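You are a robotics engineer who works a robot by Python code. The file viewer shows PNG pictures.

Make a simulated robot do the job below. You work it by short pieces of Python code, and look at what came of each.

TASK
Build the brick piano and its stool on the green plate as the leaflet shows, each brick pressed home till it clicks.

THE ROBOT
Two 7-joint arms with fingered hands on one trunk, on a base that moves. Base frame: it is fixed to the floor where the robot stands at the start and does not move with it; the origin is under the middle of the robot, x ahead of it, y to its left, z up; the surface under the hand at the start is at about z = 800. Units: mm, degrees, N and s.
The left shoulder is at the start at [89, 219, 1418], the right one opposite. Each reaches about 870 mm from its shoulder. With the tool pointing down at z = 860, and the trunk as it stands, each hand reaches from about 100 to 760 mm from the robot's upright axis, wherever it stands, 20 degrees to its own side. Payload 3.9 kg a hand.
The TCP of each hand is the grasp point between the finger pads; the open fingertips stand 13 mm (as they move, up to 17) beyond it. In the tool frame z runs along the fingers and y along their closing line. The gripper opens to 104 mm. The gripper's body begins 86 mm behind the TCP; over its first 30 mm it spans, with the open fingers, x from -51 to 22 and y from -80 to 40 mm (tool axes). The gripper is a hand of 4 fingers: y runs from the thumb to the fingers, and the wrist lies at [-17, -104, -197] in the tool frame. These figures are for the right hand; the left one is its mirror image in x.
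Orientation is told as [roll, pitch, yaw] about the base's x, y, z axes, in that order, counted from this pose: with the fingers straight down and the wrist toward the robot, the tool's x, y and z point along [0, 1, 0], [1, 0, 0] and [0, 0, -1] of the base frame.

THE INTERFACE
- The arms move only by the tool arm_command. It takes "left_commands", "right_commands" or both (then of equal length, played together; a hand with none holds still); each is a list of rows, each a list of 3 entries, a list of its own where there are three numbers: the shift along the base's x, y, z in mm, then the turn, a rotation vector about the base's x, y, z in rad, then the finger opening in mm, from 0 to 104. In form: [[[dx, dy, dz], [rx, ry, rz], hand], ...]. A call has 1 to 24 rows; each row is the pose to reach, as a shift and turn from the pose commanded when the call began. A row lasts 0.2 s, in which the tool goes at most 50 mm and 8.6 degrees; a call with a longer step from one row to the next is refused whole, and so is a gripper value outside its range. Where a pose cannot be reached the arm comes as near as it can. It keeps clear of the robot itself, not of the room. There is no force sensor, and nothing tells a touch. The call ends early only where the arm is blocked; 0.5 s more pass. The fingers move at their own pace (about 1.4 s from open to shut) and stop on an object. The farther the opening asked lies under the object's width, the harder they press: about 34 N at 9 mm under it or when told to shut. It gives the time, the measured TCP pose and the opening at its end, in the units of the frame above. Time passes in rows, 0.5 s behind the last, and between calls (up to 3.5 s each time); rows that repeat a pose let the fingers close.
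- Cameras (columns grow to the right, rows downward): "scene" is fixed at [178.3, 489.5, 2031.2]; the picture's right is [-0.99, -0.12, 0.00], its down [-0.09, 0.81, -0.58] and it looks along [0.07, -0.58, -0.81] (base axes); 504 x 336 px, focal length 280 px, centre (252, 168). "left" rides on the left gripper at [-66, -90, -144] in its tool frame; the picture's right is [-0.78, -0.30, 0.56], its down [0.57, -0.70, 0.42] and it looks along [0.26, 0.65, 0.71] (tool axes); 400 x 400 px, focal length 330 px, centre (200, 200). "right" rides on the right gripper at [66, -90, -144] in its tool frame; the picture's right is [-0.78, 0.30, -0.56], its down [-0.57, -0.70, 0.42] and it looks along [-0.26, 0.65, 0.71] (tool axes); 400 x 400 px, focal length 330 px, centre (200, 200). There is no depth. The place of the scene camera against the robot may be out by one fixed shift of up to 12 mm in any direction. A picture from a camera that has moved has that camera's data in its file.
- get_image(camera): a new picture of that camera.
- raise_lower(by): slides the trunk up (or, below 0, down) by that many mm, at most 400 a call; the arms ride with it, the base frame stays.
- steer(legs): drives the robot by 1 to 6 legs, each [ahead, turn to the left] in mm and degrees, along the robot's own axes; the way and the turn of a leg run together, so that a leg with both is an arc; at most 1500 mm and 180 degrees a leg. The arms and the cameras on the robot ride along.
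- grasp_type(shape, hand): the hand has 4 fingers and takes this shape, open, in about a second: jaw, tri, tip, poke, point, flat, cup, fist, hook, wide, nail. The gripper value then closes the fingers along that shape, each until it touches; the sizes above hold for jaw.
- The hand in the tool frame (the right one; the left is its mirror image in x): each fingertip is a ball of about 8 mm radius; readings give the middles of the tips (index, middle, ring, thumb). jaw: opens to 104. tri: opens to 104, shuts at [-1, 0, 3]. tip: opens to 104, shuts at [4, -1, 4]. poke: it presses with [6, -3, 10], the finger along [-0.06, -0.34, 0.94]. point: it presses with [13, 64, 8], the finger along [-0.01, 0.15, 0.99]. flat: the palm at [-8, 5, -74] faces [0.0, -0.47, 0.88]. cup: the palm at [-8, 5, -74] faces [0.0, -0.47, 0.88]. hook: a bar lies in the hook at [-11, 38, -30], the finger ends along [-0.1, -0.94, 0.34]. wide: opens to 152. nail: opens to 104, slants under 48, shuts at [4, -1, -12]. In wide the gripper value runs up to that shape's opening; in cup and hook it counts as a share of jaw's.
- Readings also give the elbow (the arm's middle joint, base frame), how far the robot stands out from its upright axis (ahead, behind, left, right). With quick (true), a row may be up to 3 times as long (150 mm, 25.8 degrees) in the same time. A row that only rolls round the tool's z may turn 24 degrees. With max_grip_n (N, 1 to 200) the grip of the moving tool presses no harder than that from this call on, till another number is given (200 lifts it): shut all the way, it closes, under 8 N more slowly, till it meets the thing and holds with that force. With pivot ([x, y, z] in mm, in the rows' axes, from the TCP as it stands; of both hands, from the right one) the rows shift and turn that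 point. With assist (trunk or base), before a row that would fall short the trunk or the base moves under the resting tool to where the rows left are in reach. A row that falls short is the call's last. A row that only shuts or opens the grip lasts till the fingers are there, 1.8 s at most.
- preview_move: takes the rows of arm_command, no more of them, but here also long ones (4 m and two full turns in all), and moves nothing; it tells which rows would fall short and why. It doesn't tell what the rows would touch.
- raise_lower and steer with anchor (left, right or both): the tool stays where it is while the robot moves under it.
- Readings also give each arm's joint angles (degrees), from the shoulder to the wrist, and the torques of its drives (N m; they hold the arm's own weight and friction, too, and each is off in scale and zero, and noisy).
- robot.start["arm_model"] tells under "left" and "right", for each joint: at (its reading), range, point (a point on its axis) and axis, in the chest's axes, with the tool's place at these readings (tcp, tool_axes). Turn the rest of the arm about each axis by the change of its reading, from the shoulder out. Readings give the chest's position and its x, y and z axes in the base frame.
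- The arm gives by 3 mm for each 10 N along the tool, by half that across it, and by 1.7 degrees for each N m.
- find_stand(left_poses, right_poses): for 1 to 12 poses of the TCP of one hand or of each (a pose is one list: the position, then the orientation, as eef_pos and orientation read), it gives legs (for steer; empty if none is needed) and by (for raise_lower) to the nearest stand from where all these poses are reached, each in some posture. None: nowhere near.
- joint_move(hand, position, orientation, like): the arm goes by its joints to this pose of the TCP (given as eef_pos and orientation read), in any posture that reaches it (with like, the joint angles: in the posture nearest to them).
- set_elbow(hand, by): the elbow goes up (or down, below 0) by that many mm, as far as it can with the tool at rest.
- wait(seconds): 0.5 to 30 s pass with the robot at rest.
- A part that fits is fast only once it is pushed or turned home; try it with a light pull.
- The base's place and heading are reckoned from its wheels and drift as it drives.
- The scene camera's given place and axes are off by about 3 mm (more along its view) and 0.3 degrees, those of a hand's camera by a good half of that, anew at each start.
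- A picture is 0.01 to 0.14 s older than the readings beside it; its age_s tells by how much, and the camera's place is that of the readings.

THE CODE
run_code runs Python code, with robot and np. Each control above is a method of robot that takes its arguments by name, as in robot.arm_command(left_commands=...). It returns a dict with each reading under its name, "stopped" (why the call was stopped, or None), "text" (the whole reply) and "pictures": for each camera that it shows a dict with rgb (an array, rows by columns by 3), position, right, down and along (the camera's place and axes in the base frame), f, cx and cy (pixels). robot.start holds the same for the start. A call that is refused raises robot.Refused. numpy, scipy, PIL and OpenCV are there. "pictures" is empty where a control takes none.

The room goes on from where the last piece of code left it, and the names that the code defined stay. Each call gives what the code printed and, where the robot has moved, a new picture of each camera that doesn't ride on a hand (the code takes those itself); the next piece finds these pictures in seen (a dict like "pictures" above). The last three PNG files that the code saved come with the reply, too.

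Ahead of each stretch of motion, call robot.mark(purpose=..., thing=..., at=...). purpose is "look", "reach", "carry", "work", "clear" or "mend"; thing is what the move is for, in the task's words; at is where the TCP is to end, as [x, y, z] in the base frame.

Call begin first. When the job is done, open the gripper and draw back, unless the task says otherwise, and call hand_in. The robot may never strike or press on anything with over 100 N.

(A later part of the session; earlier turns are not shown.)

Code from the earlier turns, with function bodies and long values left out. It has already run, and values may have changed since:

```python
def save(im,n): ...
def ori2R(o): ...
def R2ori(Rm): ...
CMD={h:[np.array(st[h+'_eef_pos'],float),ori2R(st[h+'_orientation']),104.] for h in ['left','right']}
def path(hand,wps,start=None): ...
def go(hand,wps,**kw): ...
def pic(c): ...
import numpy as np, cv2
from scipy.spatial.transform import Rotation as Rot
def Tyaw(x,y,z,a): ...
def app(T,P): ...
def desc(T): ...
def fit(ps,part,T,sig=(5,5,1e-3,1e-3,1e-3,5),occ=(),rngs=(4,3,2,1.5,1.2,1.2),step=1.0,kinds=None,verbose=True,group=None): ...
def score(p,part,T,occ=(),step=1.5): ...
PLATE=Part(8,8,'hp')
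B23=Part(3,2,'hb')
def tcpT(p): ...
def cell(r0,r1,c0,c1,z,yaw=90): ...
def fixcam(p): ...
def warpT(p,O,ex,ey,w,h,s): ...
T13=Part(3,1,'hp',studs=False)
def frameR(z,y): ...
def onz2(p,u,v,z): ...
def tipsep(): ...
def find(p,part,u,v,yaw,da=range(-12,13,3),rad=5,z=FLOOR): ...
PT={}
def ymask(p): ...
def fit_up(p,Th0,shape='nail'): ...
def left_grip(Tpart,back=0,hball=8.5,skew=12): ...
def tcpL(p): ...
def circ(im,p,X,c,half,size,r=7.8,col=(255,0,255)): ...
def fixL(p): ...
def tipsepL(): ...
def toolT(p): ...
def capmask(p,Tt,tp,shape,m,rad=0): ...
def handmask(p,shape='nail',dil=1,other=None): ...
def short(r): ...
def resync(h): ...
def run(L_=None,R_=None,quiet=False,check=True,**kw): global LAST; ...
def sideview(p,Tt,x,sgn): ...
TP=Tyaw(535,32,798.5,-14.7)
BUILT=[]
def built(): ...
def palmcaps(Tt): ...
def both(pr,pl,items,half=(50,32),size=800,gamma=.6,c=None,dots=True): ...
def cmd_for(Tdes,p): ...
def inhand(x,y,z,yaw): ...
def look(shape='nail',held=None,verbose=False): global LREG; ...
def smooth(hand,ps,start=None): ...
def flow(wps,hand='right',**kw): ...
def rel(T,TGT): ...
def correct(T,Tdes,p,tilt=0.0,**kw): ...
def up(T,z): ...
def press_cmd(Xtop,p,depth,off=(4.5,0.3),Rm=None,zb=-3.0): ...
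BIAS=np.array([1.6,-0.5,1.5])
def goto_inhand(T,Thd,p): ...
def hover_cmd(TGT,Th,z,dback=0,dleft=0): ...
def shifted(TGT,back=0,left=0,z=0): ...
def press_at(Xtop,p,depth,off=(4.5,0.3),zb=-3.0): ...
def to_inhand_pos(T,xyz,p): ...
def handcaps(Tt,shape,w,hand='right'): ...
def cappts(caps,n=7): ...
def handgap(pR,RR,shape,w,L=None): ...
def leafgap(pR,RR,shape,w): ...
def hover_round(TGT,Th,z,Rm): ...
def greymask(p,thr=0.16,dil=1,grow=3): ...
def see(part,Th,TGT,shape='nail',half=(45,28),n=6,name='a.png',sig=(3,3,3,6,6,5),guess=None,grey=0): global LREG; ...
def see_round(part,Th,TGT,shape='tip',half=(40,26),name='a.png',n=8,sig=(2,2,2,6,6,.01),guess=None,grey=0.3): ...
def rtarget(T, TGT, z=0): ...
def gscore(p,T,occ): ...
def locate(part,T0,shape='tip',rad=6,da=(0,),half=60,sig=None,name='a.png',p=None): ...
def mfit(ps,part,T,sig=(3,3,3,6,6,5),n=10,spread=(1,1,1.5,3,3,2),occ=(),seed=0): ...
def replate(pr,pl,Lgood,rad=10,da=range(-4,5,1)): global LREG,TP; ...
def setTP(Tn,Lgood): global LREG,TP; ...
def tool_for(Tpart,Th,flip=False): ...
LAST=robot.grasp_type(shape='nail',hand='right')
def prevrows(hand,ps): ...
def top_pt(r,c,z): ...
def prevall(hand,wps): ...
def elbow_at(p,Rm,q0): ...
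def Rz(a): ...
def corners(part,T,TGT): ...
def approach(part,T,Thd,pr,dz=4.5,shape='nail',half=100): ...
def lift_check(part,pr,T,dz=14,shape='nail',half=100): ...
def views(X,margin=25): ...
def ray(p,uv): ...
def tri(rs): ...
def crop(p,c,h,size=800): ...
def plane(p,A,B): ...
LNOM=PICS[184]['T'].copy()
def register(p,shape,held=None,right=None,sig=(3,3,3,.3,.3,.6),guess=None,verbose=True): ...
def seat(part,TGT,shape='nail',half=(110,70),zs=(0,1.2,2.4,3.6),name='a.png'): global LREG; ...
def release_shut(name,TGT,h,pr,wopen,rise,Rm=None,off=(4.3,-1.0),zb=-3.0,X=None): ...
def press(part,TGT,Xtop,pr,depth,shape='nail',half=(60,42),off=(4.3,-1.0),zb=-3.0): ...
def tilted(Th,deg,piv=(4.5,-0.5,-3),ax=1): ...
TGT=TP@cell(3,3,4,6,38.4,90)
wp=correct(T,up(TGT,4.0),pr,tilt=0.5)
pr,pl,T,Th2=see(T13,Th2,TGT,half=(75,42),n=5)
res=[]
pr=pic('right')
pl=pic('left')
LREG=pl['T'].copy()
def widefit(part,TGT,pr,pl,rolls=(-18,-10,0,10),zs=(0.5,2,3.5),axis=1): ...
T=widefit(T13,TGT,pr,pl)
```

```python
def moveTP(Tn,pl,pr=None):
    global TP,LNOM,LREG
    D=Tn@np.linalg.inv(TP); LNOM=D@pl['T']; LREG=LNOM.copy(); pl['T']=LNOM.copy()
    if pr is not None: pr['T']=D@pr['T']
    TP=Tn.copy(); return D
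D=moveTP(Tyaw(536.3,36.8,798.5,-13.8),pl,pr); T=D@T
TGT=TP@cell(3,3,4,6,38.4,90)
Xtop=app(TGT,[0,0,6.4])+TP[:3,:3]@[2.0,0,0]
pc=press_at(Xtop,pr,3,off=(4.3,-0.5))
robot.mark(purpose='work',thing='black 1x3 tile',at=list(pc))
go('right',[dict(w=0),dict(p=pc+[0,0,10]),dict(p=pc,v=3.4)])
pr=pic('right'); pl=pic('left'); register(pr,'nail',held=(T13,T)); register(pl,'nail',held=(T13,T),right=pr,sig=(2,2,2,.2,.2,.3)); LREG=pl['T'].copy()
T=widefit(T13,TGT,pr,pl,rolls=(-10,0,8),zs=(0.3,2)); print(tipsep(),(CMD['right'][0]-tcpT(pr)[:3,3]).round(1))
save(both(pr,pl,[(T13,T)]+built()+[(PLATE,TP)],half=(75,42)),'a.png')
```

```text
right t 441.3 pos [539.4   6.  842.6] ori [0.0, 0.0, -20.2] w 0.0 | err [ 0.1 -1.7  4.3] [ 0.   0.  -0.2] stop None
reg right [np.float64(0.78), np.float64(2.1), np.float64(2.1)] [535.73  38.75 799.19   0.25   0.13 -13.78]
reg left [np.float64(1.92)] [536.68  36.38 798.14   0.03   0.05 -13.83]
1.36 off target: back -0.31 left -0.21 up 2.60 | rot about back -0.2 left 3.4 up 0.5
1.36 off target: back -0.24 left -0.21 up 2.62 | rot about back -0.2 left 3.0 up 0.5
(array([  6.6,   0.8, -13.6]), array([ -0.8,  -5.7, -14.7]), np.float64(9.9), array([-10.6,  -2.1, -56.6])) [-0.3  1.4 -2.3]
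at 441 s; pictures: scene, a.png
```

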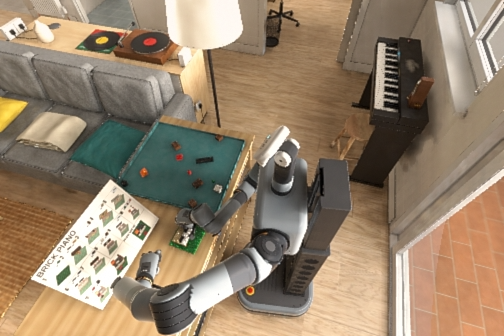

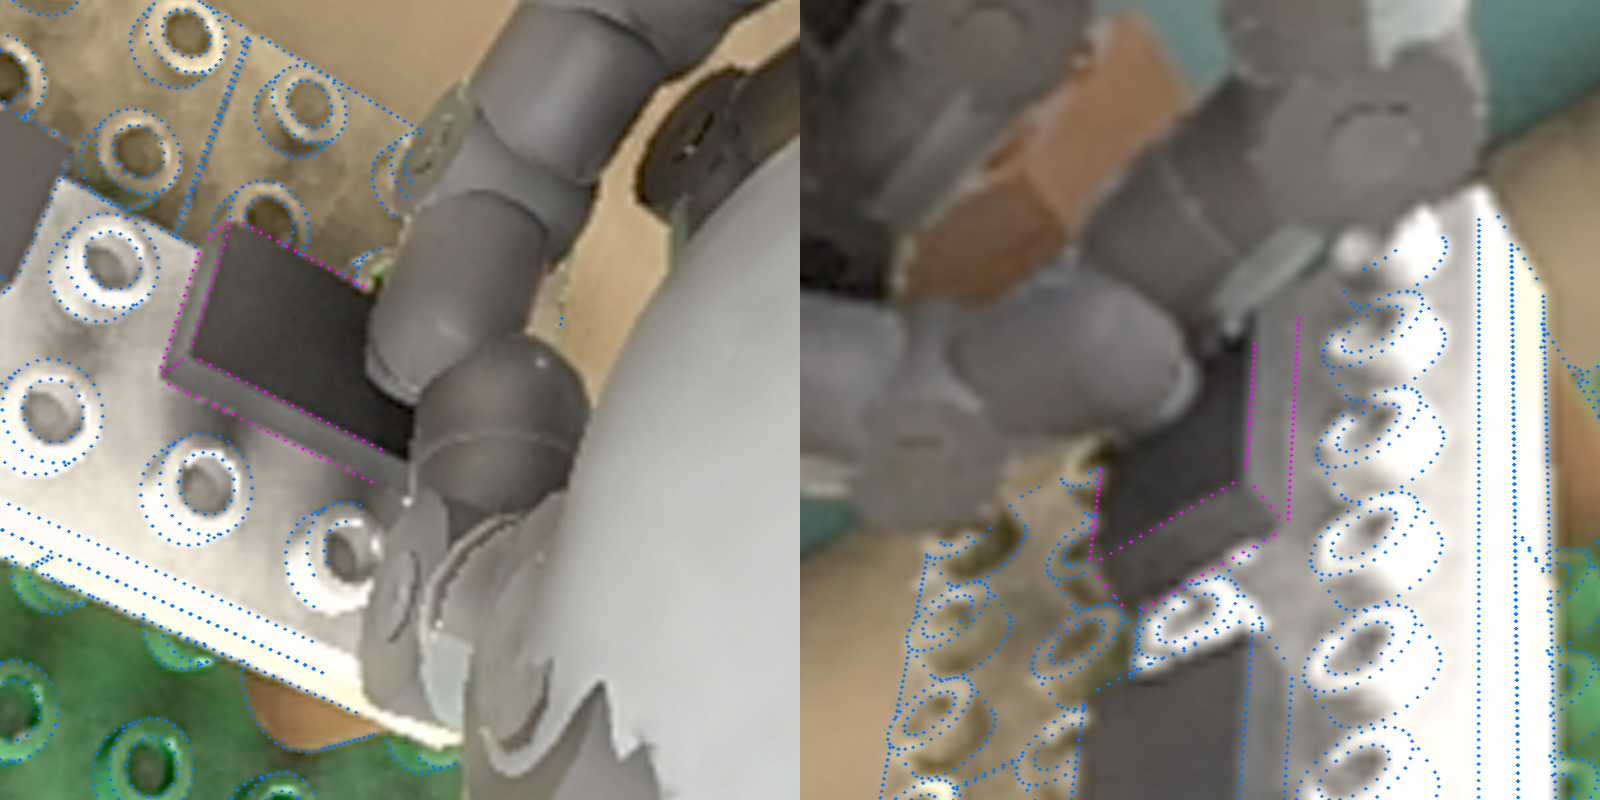

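```python
pc=CMD['right'][0]+TP[:3,:3]@[-1.0,0,-10]
robot.mark(purpose='work',thing='black 1x3 tile',at=list(pc))
go('right',[dict(p=pc,v=3.4)])
pr,pl,T=seat(T13,TGT,half=(75,42)); print(tipsep(),corners(T13,T,TGT))
```

```text
right t 442.5 pos [539.8   6.5 839. ] ori [0.6, -0.6, -20.4] w 0.0 | err [ 1.5 -1.4 10.7] [ 0.4 -0.8 -0.4] stop None
score 1.30 reg 2.01 1.92 tool [539.46   6.39 836.86 179.28  -1.05  69.83] cmd-act [-1.2  1.5 -8.5]
off target: back -0.15 left -0.32 up -0.20 | rot about back -0.2 left 0.8 up 0.3
(array([  7.2,   1.3, -13.9]), array([ -0.7,  -5.1, -14.5]), np.float64(10.2), array([-10.6,  -2.1, -56.6])) [([0.0, 0.0], -0.16), ([16.0, 0.0], -0.38), ([-0.0, -48.0], -0.02), ([16.0, -48.0], -0.23)]
at 443 s; pictures: scene, a.png
```

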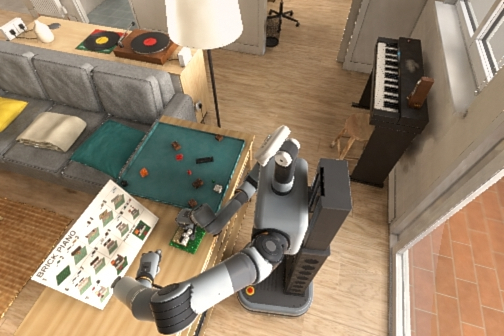

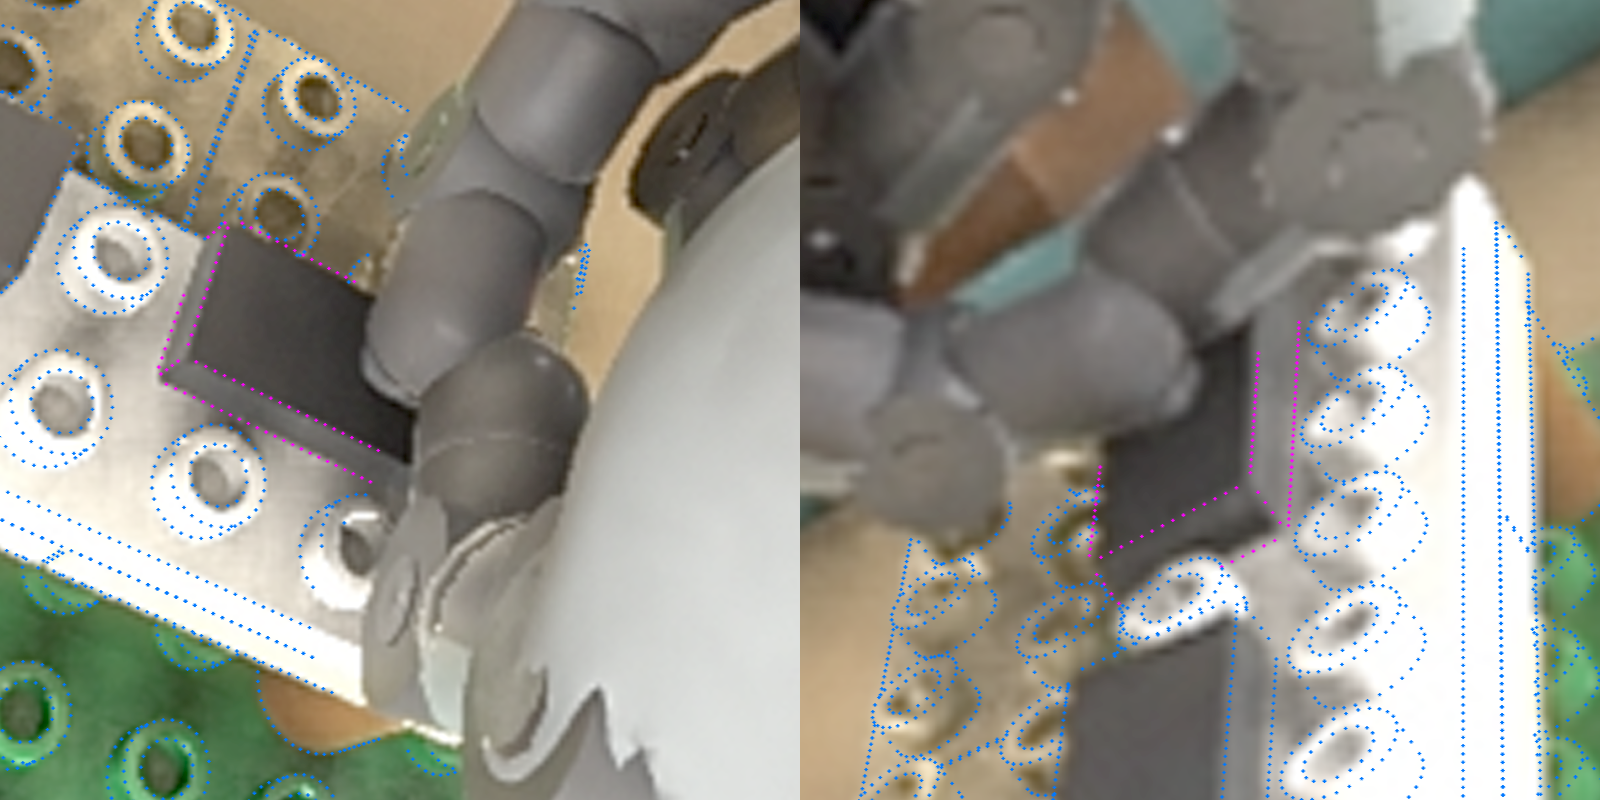

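```python
BUILT.append((T13,cell(3,3,4,6,38.4,90)))
def pick_pose(name,Thd,yaw_near,sym=(0,180)):
    part,T0=PT[name]; best=None
    for a in sym:
        Tq=T0@Tyaw(0,0,0,a); pg,Rg=tool_for(Tq,Thd); e=abs((R2ori(Rg)[2]-yaw_near+180)%360-180)
        if best is None or e<best[0]: best=(e,Tq,pg,Rg)
    PT[name]=(part,best[1]); return best[2],best[3]
TH3=inhand(4.4,-0.5,16.6,78.5)
pg,Rg=pick_pose('b23N',TH3,41); print(pg,R2ori(Rg))
p0=CMD['right'][0].copy()
wps=[dict(p=p0+[0,0,24],v=24),dict(p=p0+[4,-22,42],w=15),dict(p=pg+[0,45,48],R=Rg,w=41),dict(p=pg+[0,0,24]+BIAS,v=30)]
robot.mark(purpose='reach',thing='brown 2x3 brick',at=list(pg))
flow(wps); print(LAST['right_joint angles'])
pr,T=locate(B23,PT['b23N'][1],shape='nail',rad=6,da=range(-4,5,2),half=90)
```

```text
[ 558.38569845 -243.76423895  822.5987309 ] [-0.00018028 -0.00054574 41.13382611]
right t 445.7 pos [ 559.8 -244.9  847.1] ori [0.0, -0.1, 41.1] w 40.6 | err [-0.2 -0.6 -1. ] [ 0.1 -0.1 -0. ] stop None
[-6.7, 51.0, -7.4, 131.1, 55.5, -67.7, -7.3]
fit [ 553.91 -244.64  804.81   -0.     -0.     53.92] sd [0.31 0.08 0.52 0.01 0.01 0.25] n 581 inl 0.81
score 0.58 in hand [  3.87  -2.53  41.8  179.96   0.03  77.11] (array([  9.8,  27.1, -11.8]), array([ -0.2, -29.4, -13.2]), np.float64(57.4), array([-10.3,  -4. , -46. ]))
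at 446 s; pictures: scene, a.png
```

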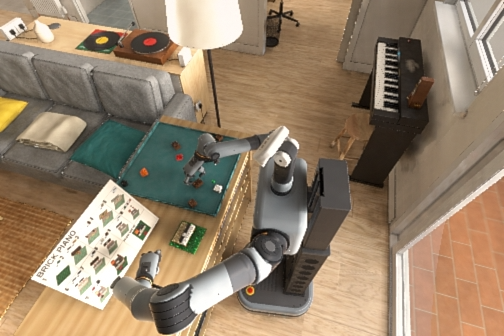

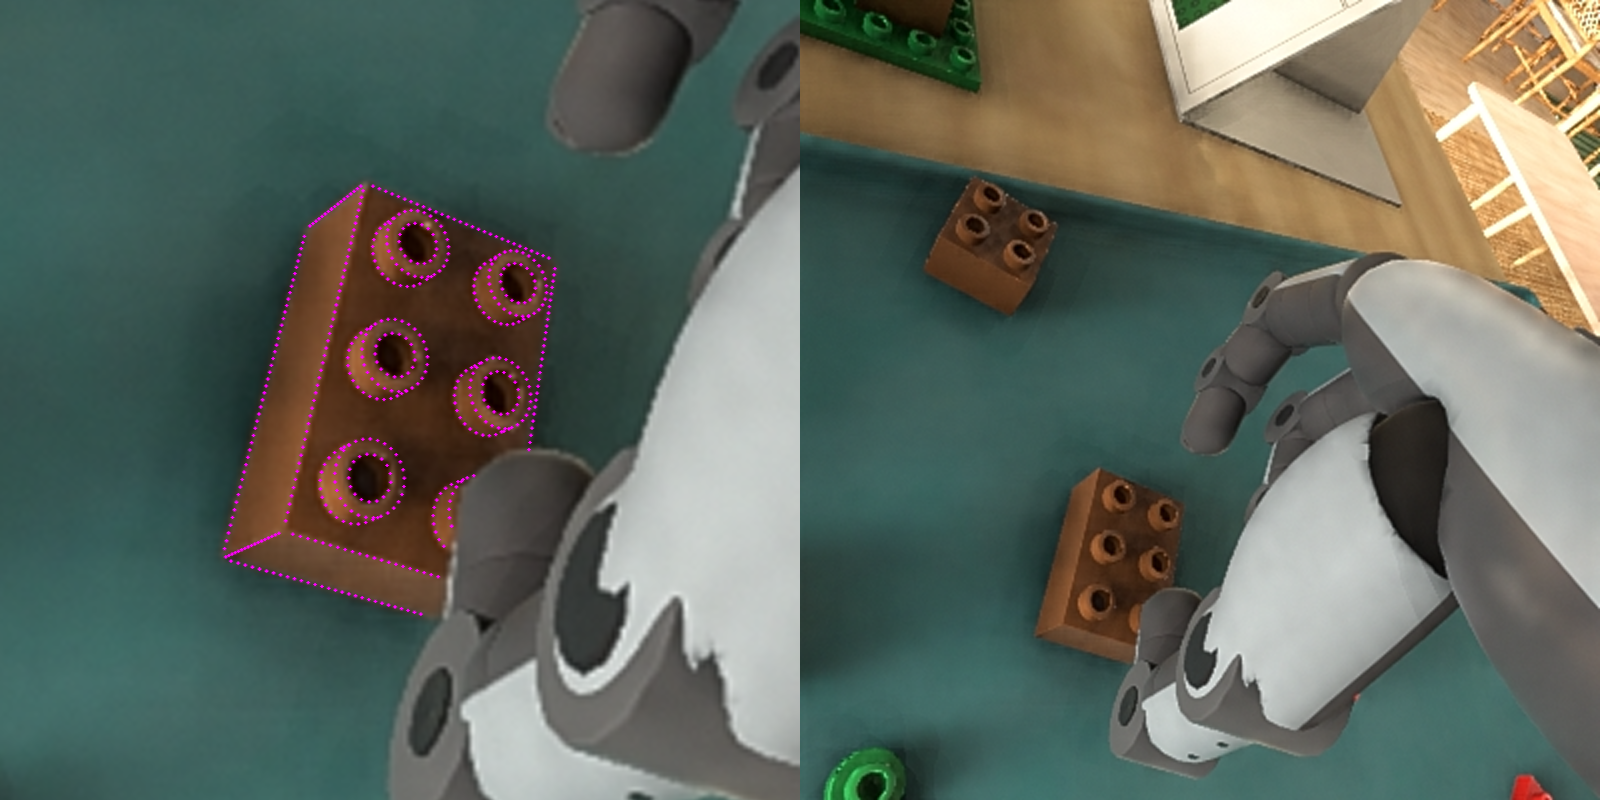

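```python
def stud_pick(part,T,Thd,pr,wmid,name,dest,half=90,sep=None):
    pr,T=approach(part,T,Thd,pr,dz=4.0,half=half)
    e=desc(np.linalg.inv(tcpT(pr))@T)[:3]-Thd[:3,3]
    assert np.hypot(e[0],e[1])<3.5 and 1<e[2]<8, e
    pc,Rc=goto_inhand(T,Thd,pr)
    go('right',[dict(p=pc+[0,0,2],w=wmid),dict(p=pc+[0,0,-0.2]),dict(w=0),dict(n=3)],max_grip_n=8)
    pr,T=locate(part,T,shape='nail',rad=3,da=(-4,-2,0,2,4),half=half,sig=(3,3,1.5,2,2,4))
    if sep: assert abs(tipsep()[2]-sep)<3, tipsep()
    robot.mark(purpose='carry',thing=name,at=list(hover_cmd(dest,np.linalg.inv(tcpT(pr))@T,3)[0]))
    return lift_check(part,pr,T,dz=12,half=half)
TGT=TP@cell(1,2,1,3,32,90)
pr,T,Th=stud_pick(B23,T,TH3,pr,37.5,'brown 2x3 brick',TGT,sep=49)
print(R2ori(hover_cmd(TGT,Th,3)[1]))
```

```text
right t 448.7 pos [ 558.6 -246.7  827.4] ori [0.0, 0.0, 42.6] w 40.6 | err [-0.2 -0.8  0.5] [-0.   0.1  0.1] stop None
fit [ 553.36 -243.76  804.72    0.     -0.     53.87] sd [0.31 0.09 0.44 0.01 0.01 0.24] n 586 inl 0.83
score 0.58 in hand [  4.54  -0.59  20.8  179.95   0.09  78.72] (array([  9.8,  27.1, -11.8]), array([ -0.2, -29.4, -13.2]), np.float64(57.4), array([-10.3,  -4. , -46. ]))
right t 451.3 pos [ 559.  -245.9  822.3] ori [-0.1, 0.0, 42.6] w 31.8 | err [ 0.4  0.  -0.2] [-0.1 -0.   0.1] stop None
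fit [ 555.14 -243.34  804.92    0.6    -0.08   54.74] sd [0.4  0.19 0.51 0.48 0.45 0.29] n 509 inl 0.85
score 0.58 in hand [   3.59   -0.19   16.92 -179.44    0.23   77.74] (array([  9. ,  22.7, -10.8]), array([ -0.3, -26.8, -13.1]), np.float64(50.4), array([-11.2,  -3. , -52.1]))
right t 452.4 pos [ 557.8 -246.6  834.2] ori [-0.1, -0.1, 42.6] w 31.6 | err [-0.8 -0.7 -0.3] [-0.  -0.1  0.1] stop None
fit [ 554.77 -244.36  816.94    0.48    0.76   54.57] sd [0.42 0.2  0.53 0.5  0.45 0.29] n 504 inl 0.85
score 0.59 in hand [   3.66   -0.22   16.77 -179.61   -0.64   78.01] (array([  9.4,  22.7, -10.4]), array([ -0.7, -25. , -13. ]), np.float64(48.8), array([-11.4,  -2.5, -54.3]))
[-0.244209   -0.70634468 64.21546289]
at 453 s; pictures: scene, a.png
```

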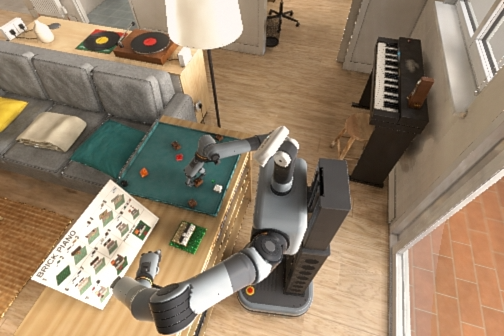

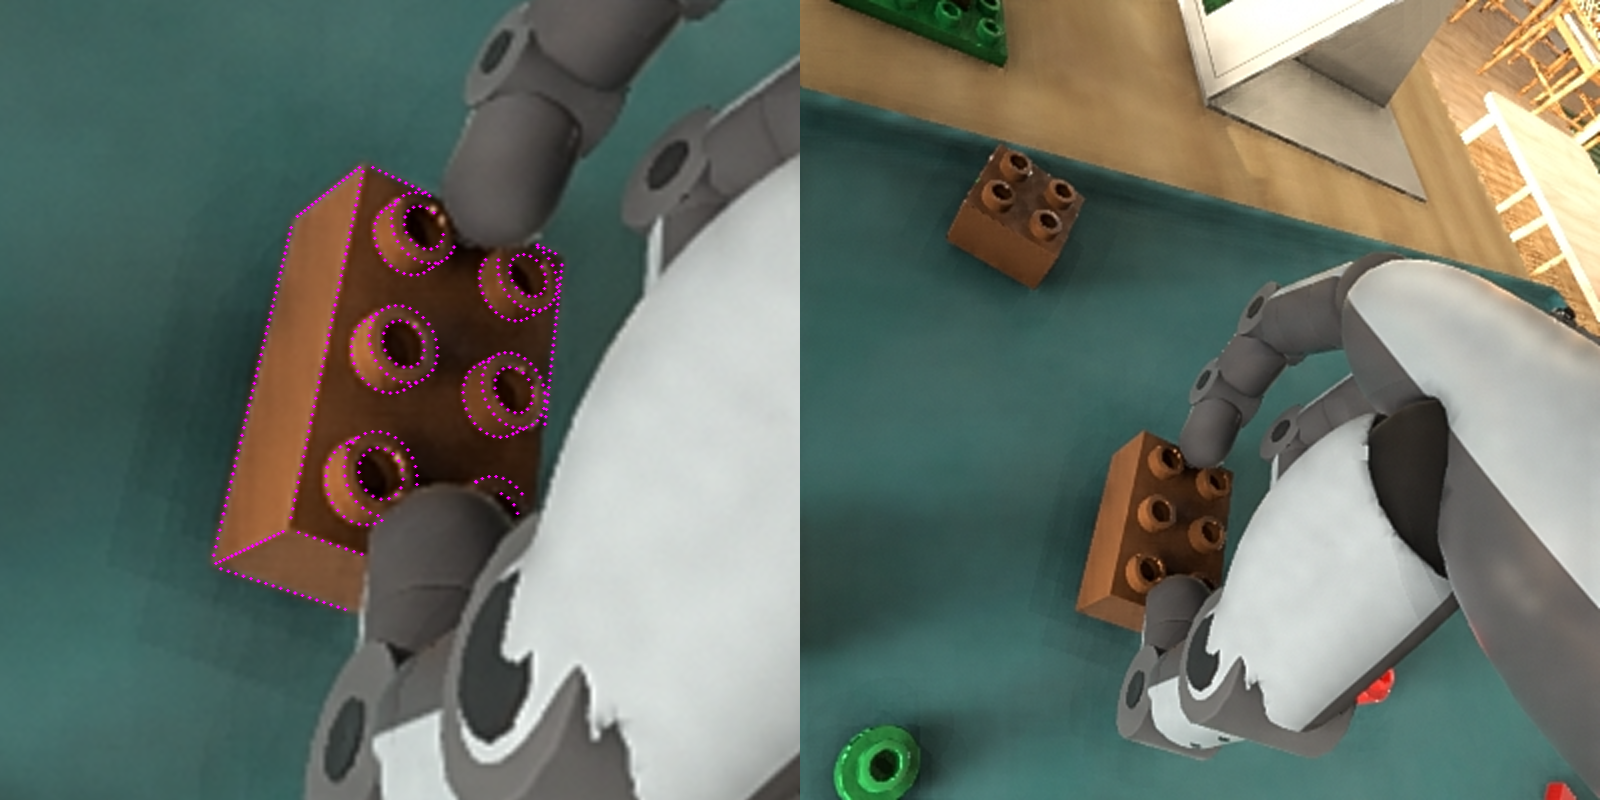

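```python
B2=np.array([1.0,0,1.5])
def carry_to(TGT,Th,z,dback=0,dleft=0,clear=12,w=32,shape='nail',via=None):
    ph,Rh=hover_cmd(TGT,Th,z,dback,dleft); ph=ph-BIAS+B2; p0=CMD['right'][0]
    u=ph-p0; u[2]=0; u/=np.linalg.norm(u); zc=ph[2]+clear
    wps=[dict(p=p0+u*18+[0,0,min(30,zc-p0[2])],v=20)]+(via or [])+[dict(p=[*(ph-u*55)[:2],zc],R=Rh,v=38),dict(p=ph+[0,0,clear*.6]-u*6,v=28),dict(p=ph)]
    ps=path('right',wps)
    g=min(handgap(p,R_,shape,w)[0] for p,R_,_ in ps); lg=min(leafgap(p,R_,shape,w) for p,R_,_ in ps)
    print('rows',len(ps),'hand gap',g,'leaf gap',lg,R2ori(Rh).round(1)); assert g>12 and lg>20
    flow(wps); print(tipsep(),LAST['right_joint angles'])
carry_to(TGT,Th,15,dback=2.0)
pr,pl,T,Th2=see(B23,Th,TGT,half=(85,60),n=4,grey=0.25)
```

```text
rows 11 hand gap 31.2 leaf gap 113.8 [-0.2 -0.7 64.2]
right t 457.2 pos [578.7  50.  864.2] ori [-0.5, -0.5, 64.2] w 32.2 | err [-0.6 -0.4  0.4] [-0.3 -0.1 -0. ] stop None
(array([  8.9,  22.4, -12.6]), array([  0.9, -26. , -12.5]), np.float64(49.1), array([-10.9,  -3.6, -53.6])) [30.8, 27.1, -46.3, 116.6, 42.2, -73.8, 2.6]
score 1.08 fit [574.07  50.62 846.24   0.37  -1.21  74.48] sd [0.14 0.16 0.13 0.38 0.36 0.24] n 909 inl 0.76
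in hand [   4.45   -0.7    15.95 -179.      0.47   79.51] cmd-act [1.1 1.3 1.6]
off target: back 1.38 left -1.57 up 15.74 | rot about back 1.2 left 0.4 up -1.7
at 459 s; pictures: scene, a.png
```

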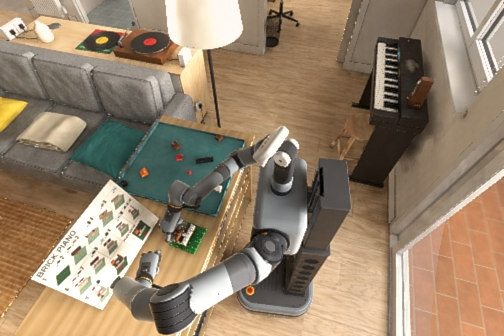

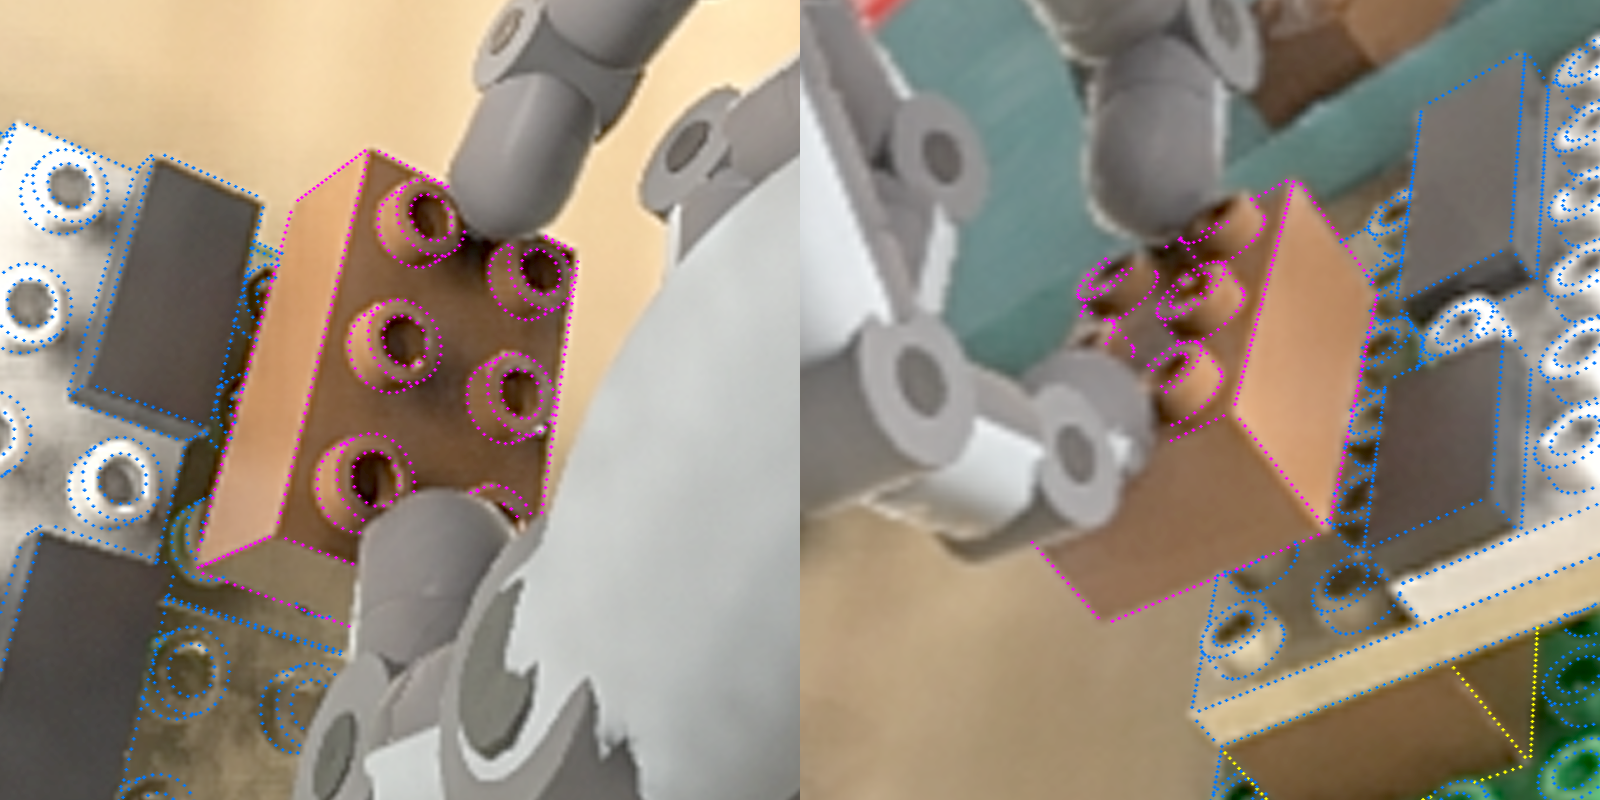

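```python
w1=correct(T,shifted(TGT,1.8,0,13),pr,tilt=0.7); w2=correct(T,shifted(TGT,1.3,0,5.6),pr,tilt=0.7,v=4)
go('right',[w1,w2])
pr,pl,T,Th2=see(B23,Th2,TGT,half=(85,60),n=3,grey=0.25)
```

```text
right t 462.4 pos [578.8  52.7 852.4] ori [-0.9, 0.2, 65.9] w 31.2 | err [-0.8  0.3 -1.3] [-0.2 -0.2 -0. ] stop None
score 1.04 fit [573.76  53.26 835.74   0.39   1.31  76.4 ] sd [0.16 0.17 0.12 0.4  0.41 0.26] n 895 inl 0.72
in hand [   4.58   -0.77   16.54 -178.57   -1.01   79.3 ] cmd-act [1.6 0.1 1.3]
off target: back 0.45 left 0.92 up 5.24 | rot about back -1.3 left 0.4 up 0.2
at 465 s; pictures: scene, a.png
```

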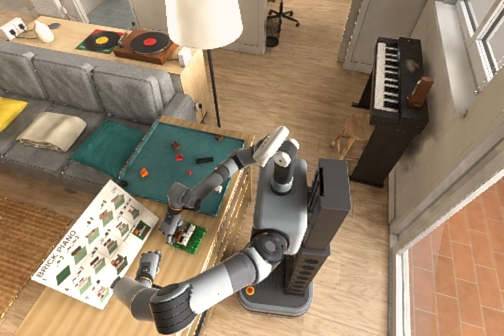

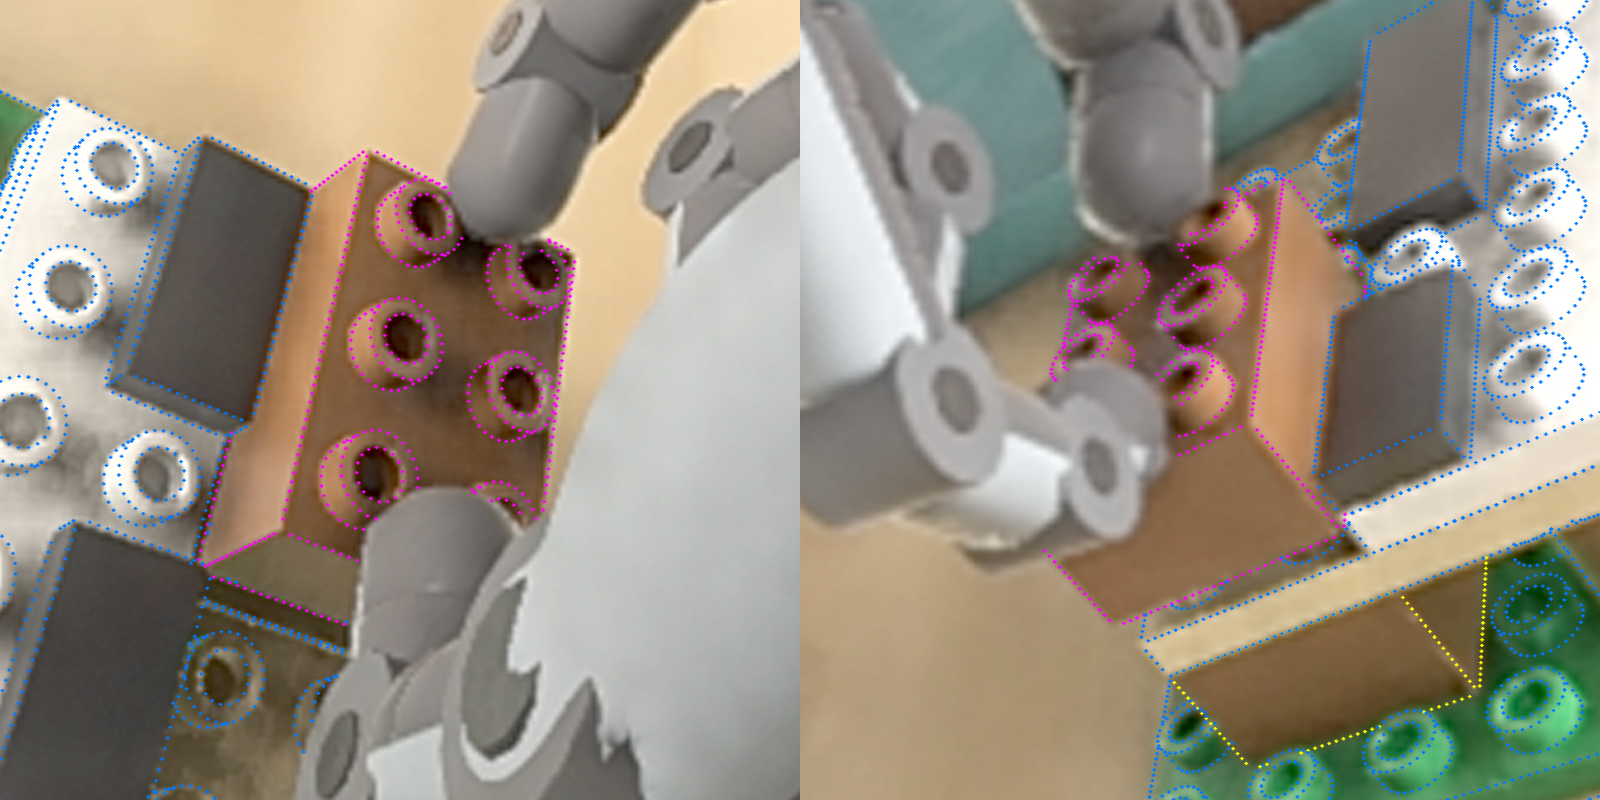

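```python
T=mfit([pr,pl],B23,tcpT(pr)@inhand(4.3,-0.6,16.3,79),n=8,occ=built(),sig=(2,2,2,2,2,3),seed=3); rel(T,TGT)
wp=correct(T,shifted(TGT,0.1,0,4.2),pr,tilt=0.3)
go('right',[wp,dict(p=wp['p']+[0,0,-2.4])])
pr,pl,T,Th2=see(B23,np.linalg.inv(tcpT(pr))@T,TGT,half=(85,60),n=5,grey=0.25,sig=(2,2,2,2,2,3))
```

```text
score 1.04 fit [573.76  53.26 835.74   0.37   1.32  76.38] sd [0.16 0.16 0.12 0.4  0.4  0.26] n 895 inl 0.72
off target: back 0.45 left 0.92 up 5.24 | rot about back -1.3 left 0.4 up 0.2
right t 467.5 pos [578.2  53.  850.4] ori [-0.7, -0.3, 65.8] w 32.0 | err [-0.8  1.6  0.2] [-0. -0.  0.] stop None
score 1.07 fit [574.49  52.87 834.66   0.76   0.1   77.73] sd [0.16 0.16 0.12 0.39 0.39 0.26] n 879 inl 0.78
in hand [   4.4    -0.75   15.87 -178.4    -0.42   77.99] cmd-act [ 0.4 -0.3 -0.4]
off target: back 1.26 left 0.71 up 4.16 | rot about back -0.1 left 0.8 up 1.5
at 470 s; pictures: scene, a.png
```

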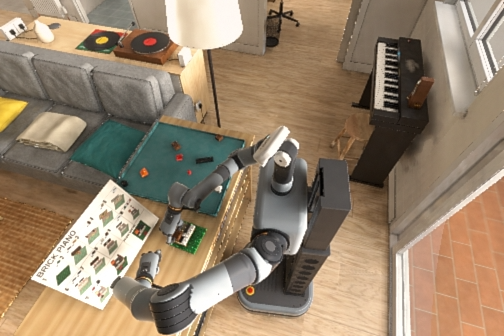

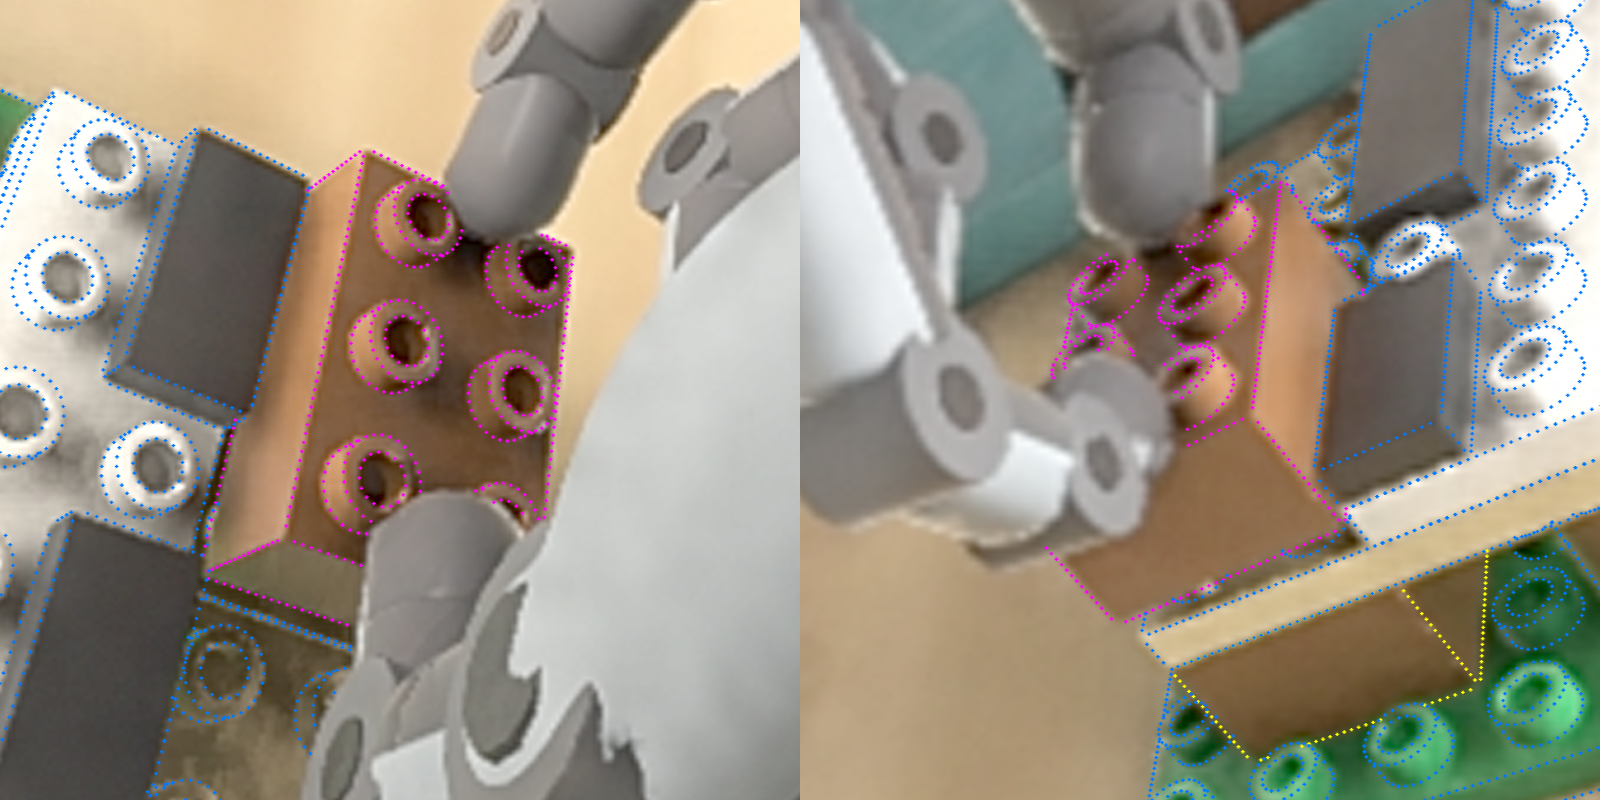

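```python
wp=correct(T,shifted(TGT,-0.2,-0.2,4.16),pr,tilt=0.0)
go('right',[dict(p=wp['p']+[0,0,1.4],R=wp['R'],n=2)])
pr,pl,T,Th2=see(B23,Th2,TGT,half=(85,60),n=4,grey=0.25,sig=(2,2,2,2,2,3))
```

```text
right t 472.5 pos [577.   51.1 851.4] ori [-0.6, -0.2, 64.2] w 31.8 | err [-0.3  0.3 -0.2] [-0.1  0.1 -0. ] stop None
score 1.06 fit [573.15  52.31 833.97   0.62  -0.46  76.  ] sd [0.16 0.15 0.12 0.38 0.4  0.26] n 867 inl 0.78
in hand [   4.65   -0.38   16.46 -178.54    0.17   79.28] cmd-act [0.  0.1 1.1]
off target: back 0.09 left -0.15 up 3.47 | rot about back 0.5 left 0.6 up -0.2
at 475 s; pictures: scene, a.png
```

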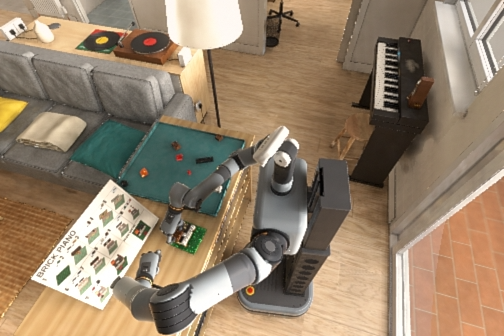

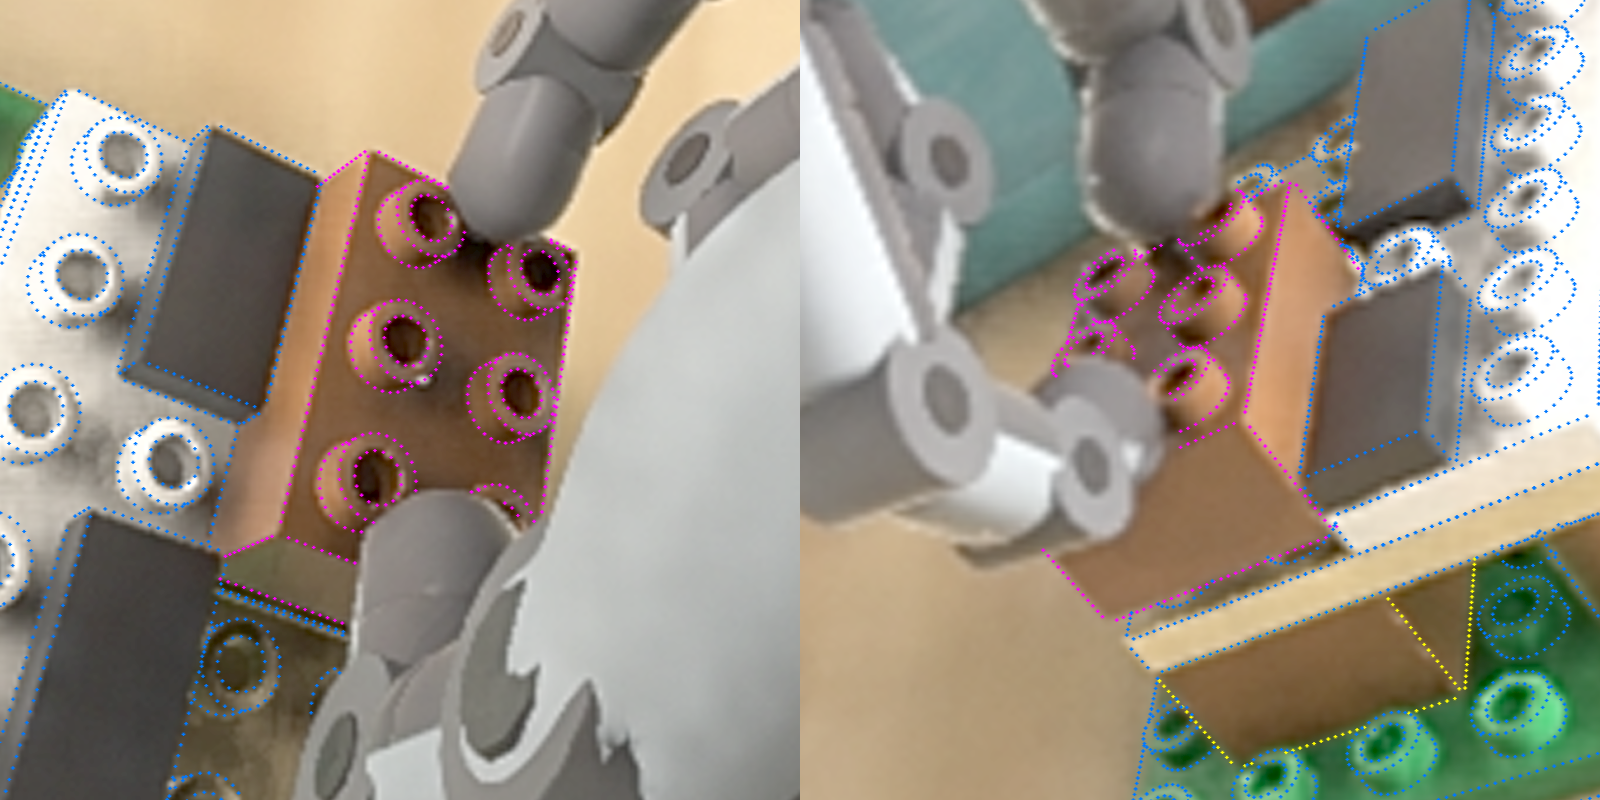

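```python
pc=CMD['right'][0]+[0,0,-14]
robot.mark(purpose='work',thing='brown 2x3 brick',at=list(pc))
go('right',[dict(p=pc,v=3.5)])
pr,pl,T=seat(B23,TGT,half=(85,60)); print(tipsep(),corners(B23,T,TGT))
```

```text
right t 475.9 pos [576.7  50.7 845.8] ori [-0.8, -0.7, 64.3] w 34.6 | err [-0.6 -0.1  8.2] [ 0.3 -0.3  0.1] stop None
score 1.07 reg 2.01 1.88 tool [576.5   50.74 845.86 179.12   1.11 155.27] cmd-act [ 0.8  0.  -8.2]
off target: back 0.01 left 0.01 up 0.40 | rot about back -0.0 left -1.0 up 0.0
(array([  8.2,  23.4, -12.6]), array([  1.2, -24.3, -13.6]), np.float64(48.2), array([-11. ,  -2.1, -57.4])) [([16.0, 48.0], 0.1), ([48.0, 48.0], 0.67), ([16.0, -0.0], 0.13), ([48.0, -0.0], 0.7)]
at 476 s; pictures: scene, a.png
```

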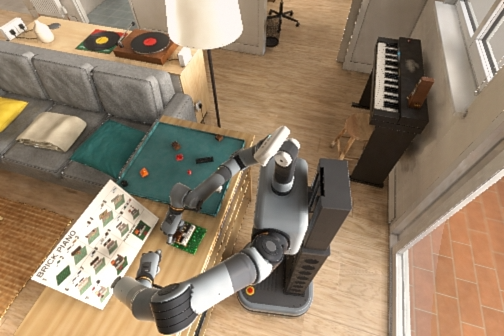

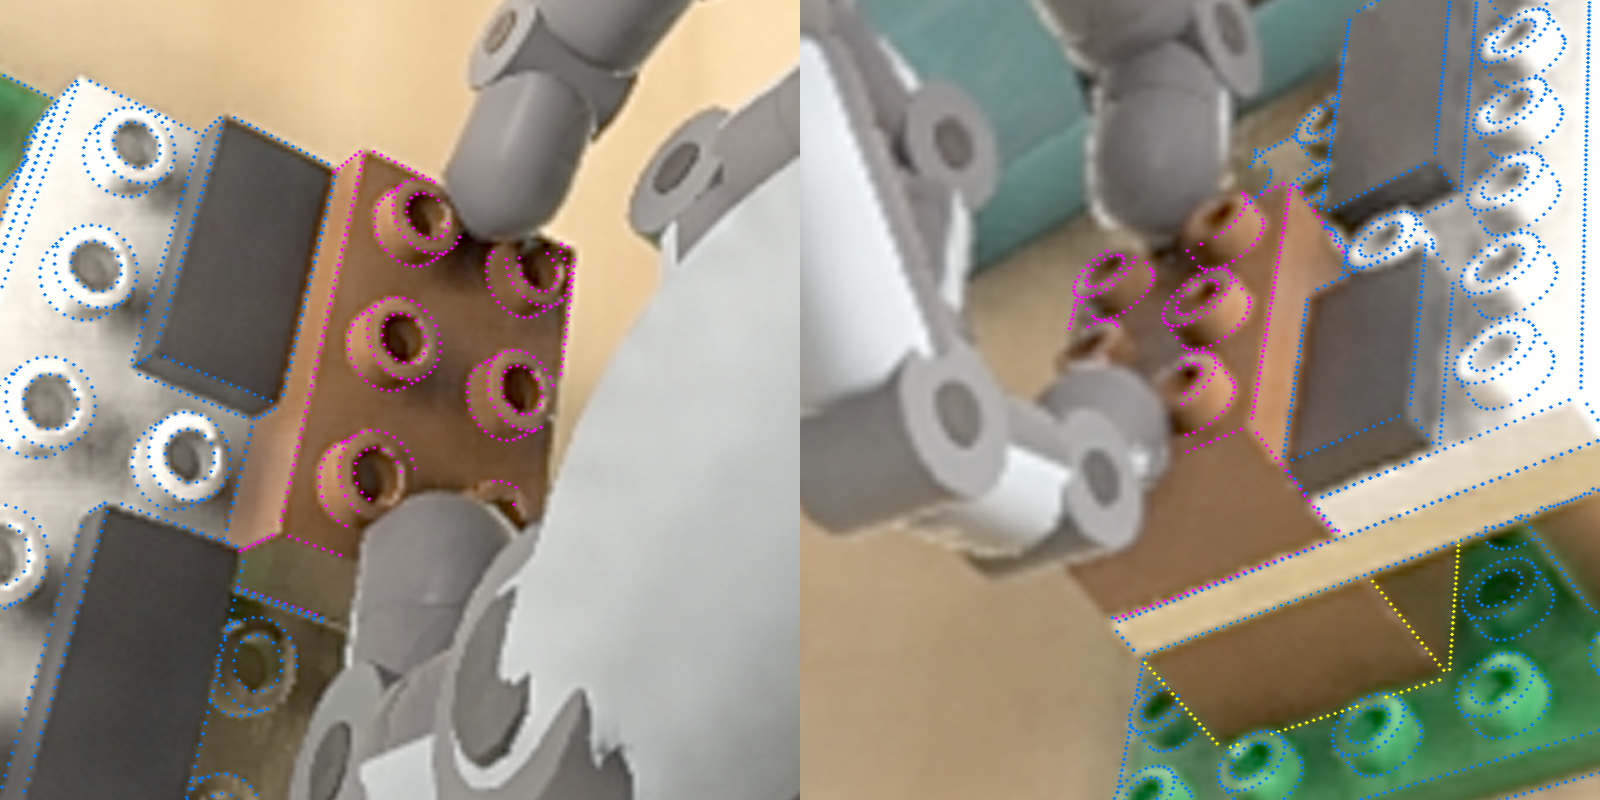

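```python
go('right',[dict(p=CMD['right'][0]+TP[:3,:3]@[0.5,0,-4.5],v=2.5)])
pr,pl,T=seat(B23,TGT,half=(85,60),zs=(0,1)); print(tipsep(),corners(B23,T,TGT))
```

```text
right t 478.8 pos [576.4  50.7 845.3] ori [-0.7, -0.8, 64.2] w 35.5 | err [-1.4  0.  12.2] [ 0.4 -0.2 -0. ] stop None
score 1.04 reg 2.00 1.88 tool [576.8   50.58 845.27 179.09   1.18 155.13] cmd-act [  1.    0.1 -12.1]
off target: back 0.04 left 0.06 up 0.10 | rot about back -0.0 left 0.2 up 0.1
(array([  9.3,  24.1, -12.6]), array([ -0.1, -25.3, -14. ]), np.float64(50.3), array([-11. ,  -2.1, -57.4])) [([16.0, 48.0], 0.15), ([48.0, 48.0], 0.04), ([16.0, -0.0], 0.16), ([48.0, -0.0], 0.06)]
at 479 s; pictures: scene, a.png
```

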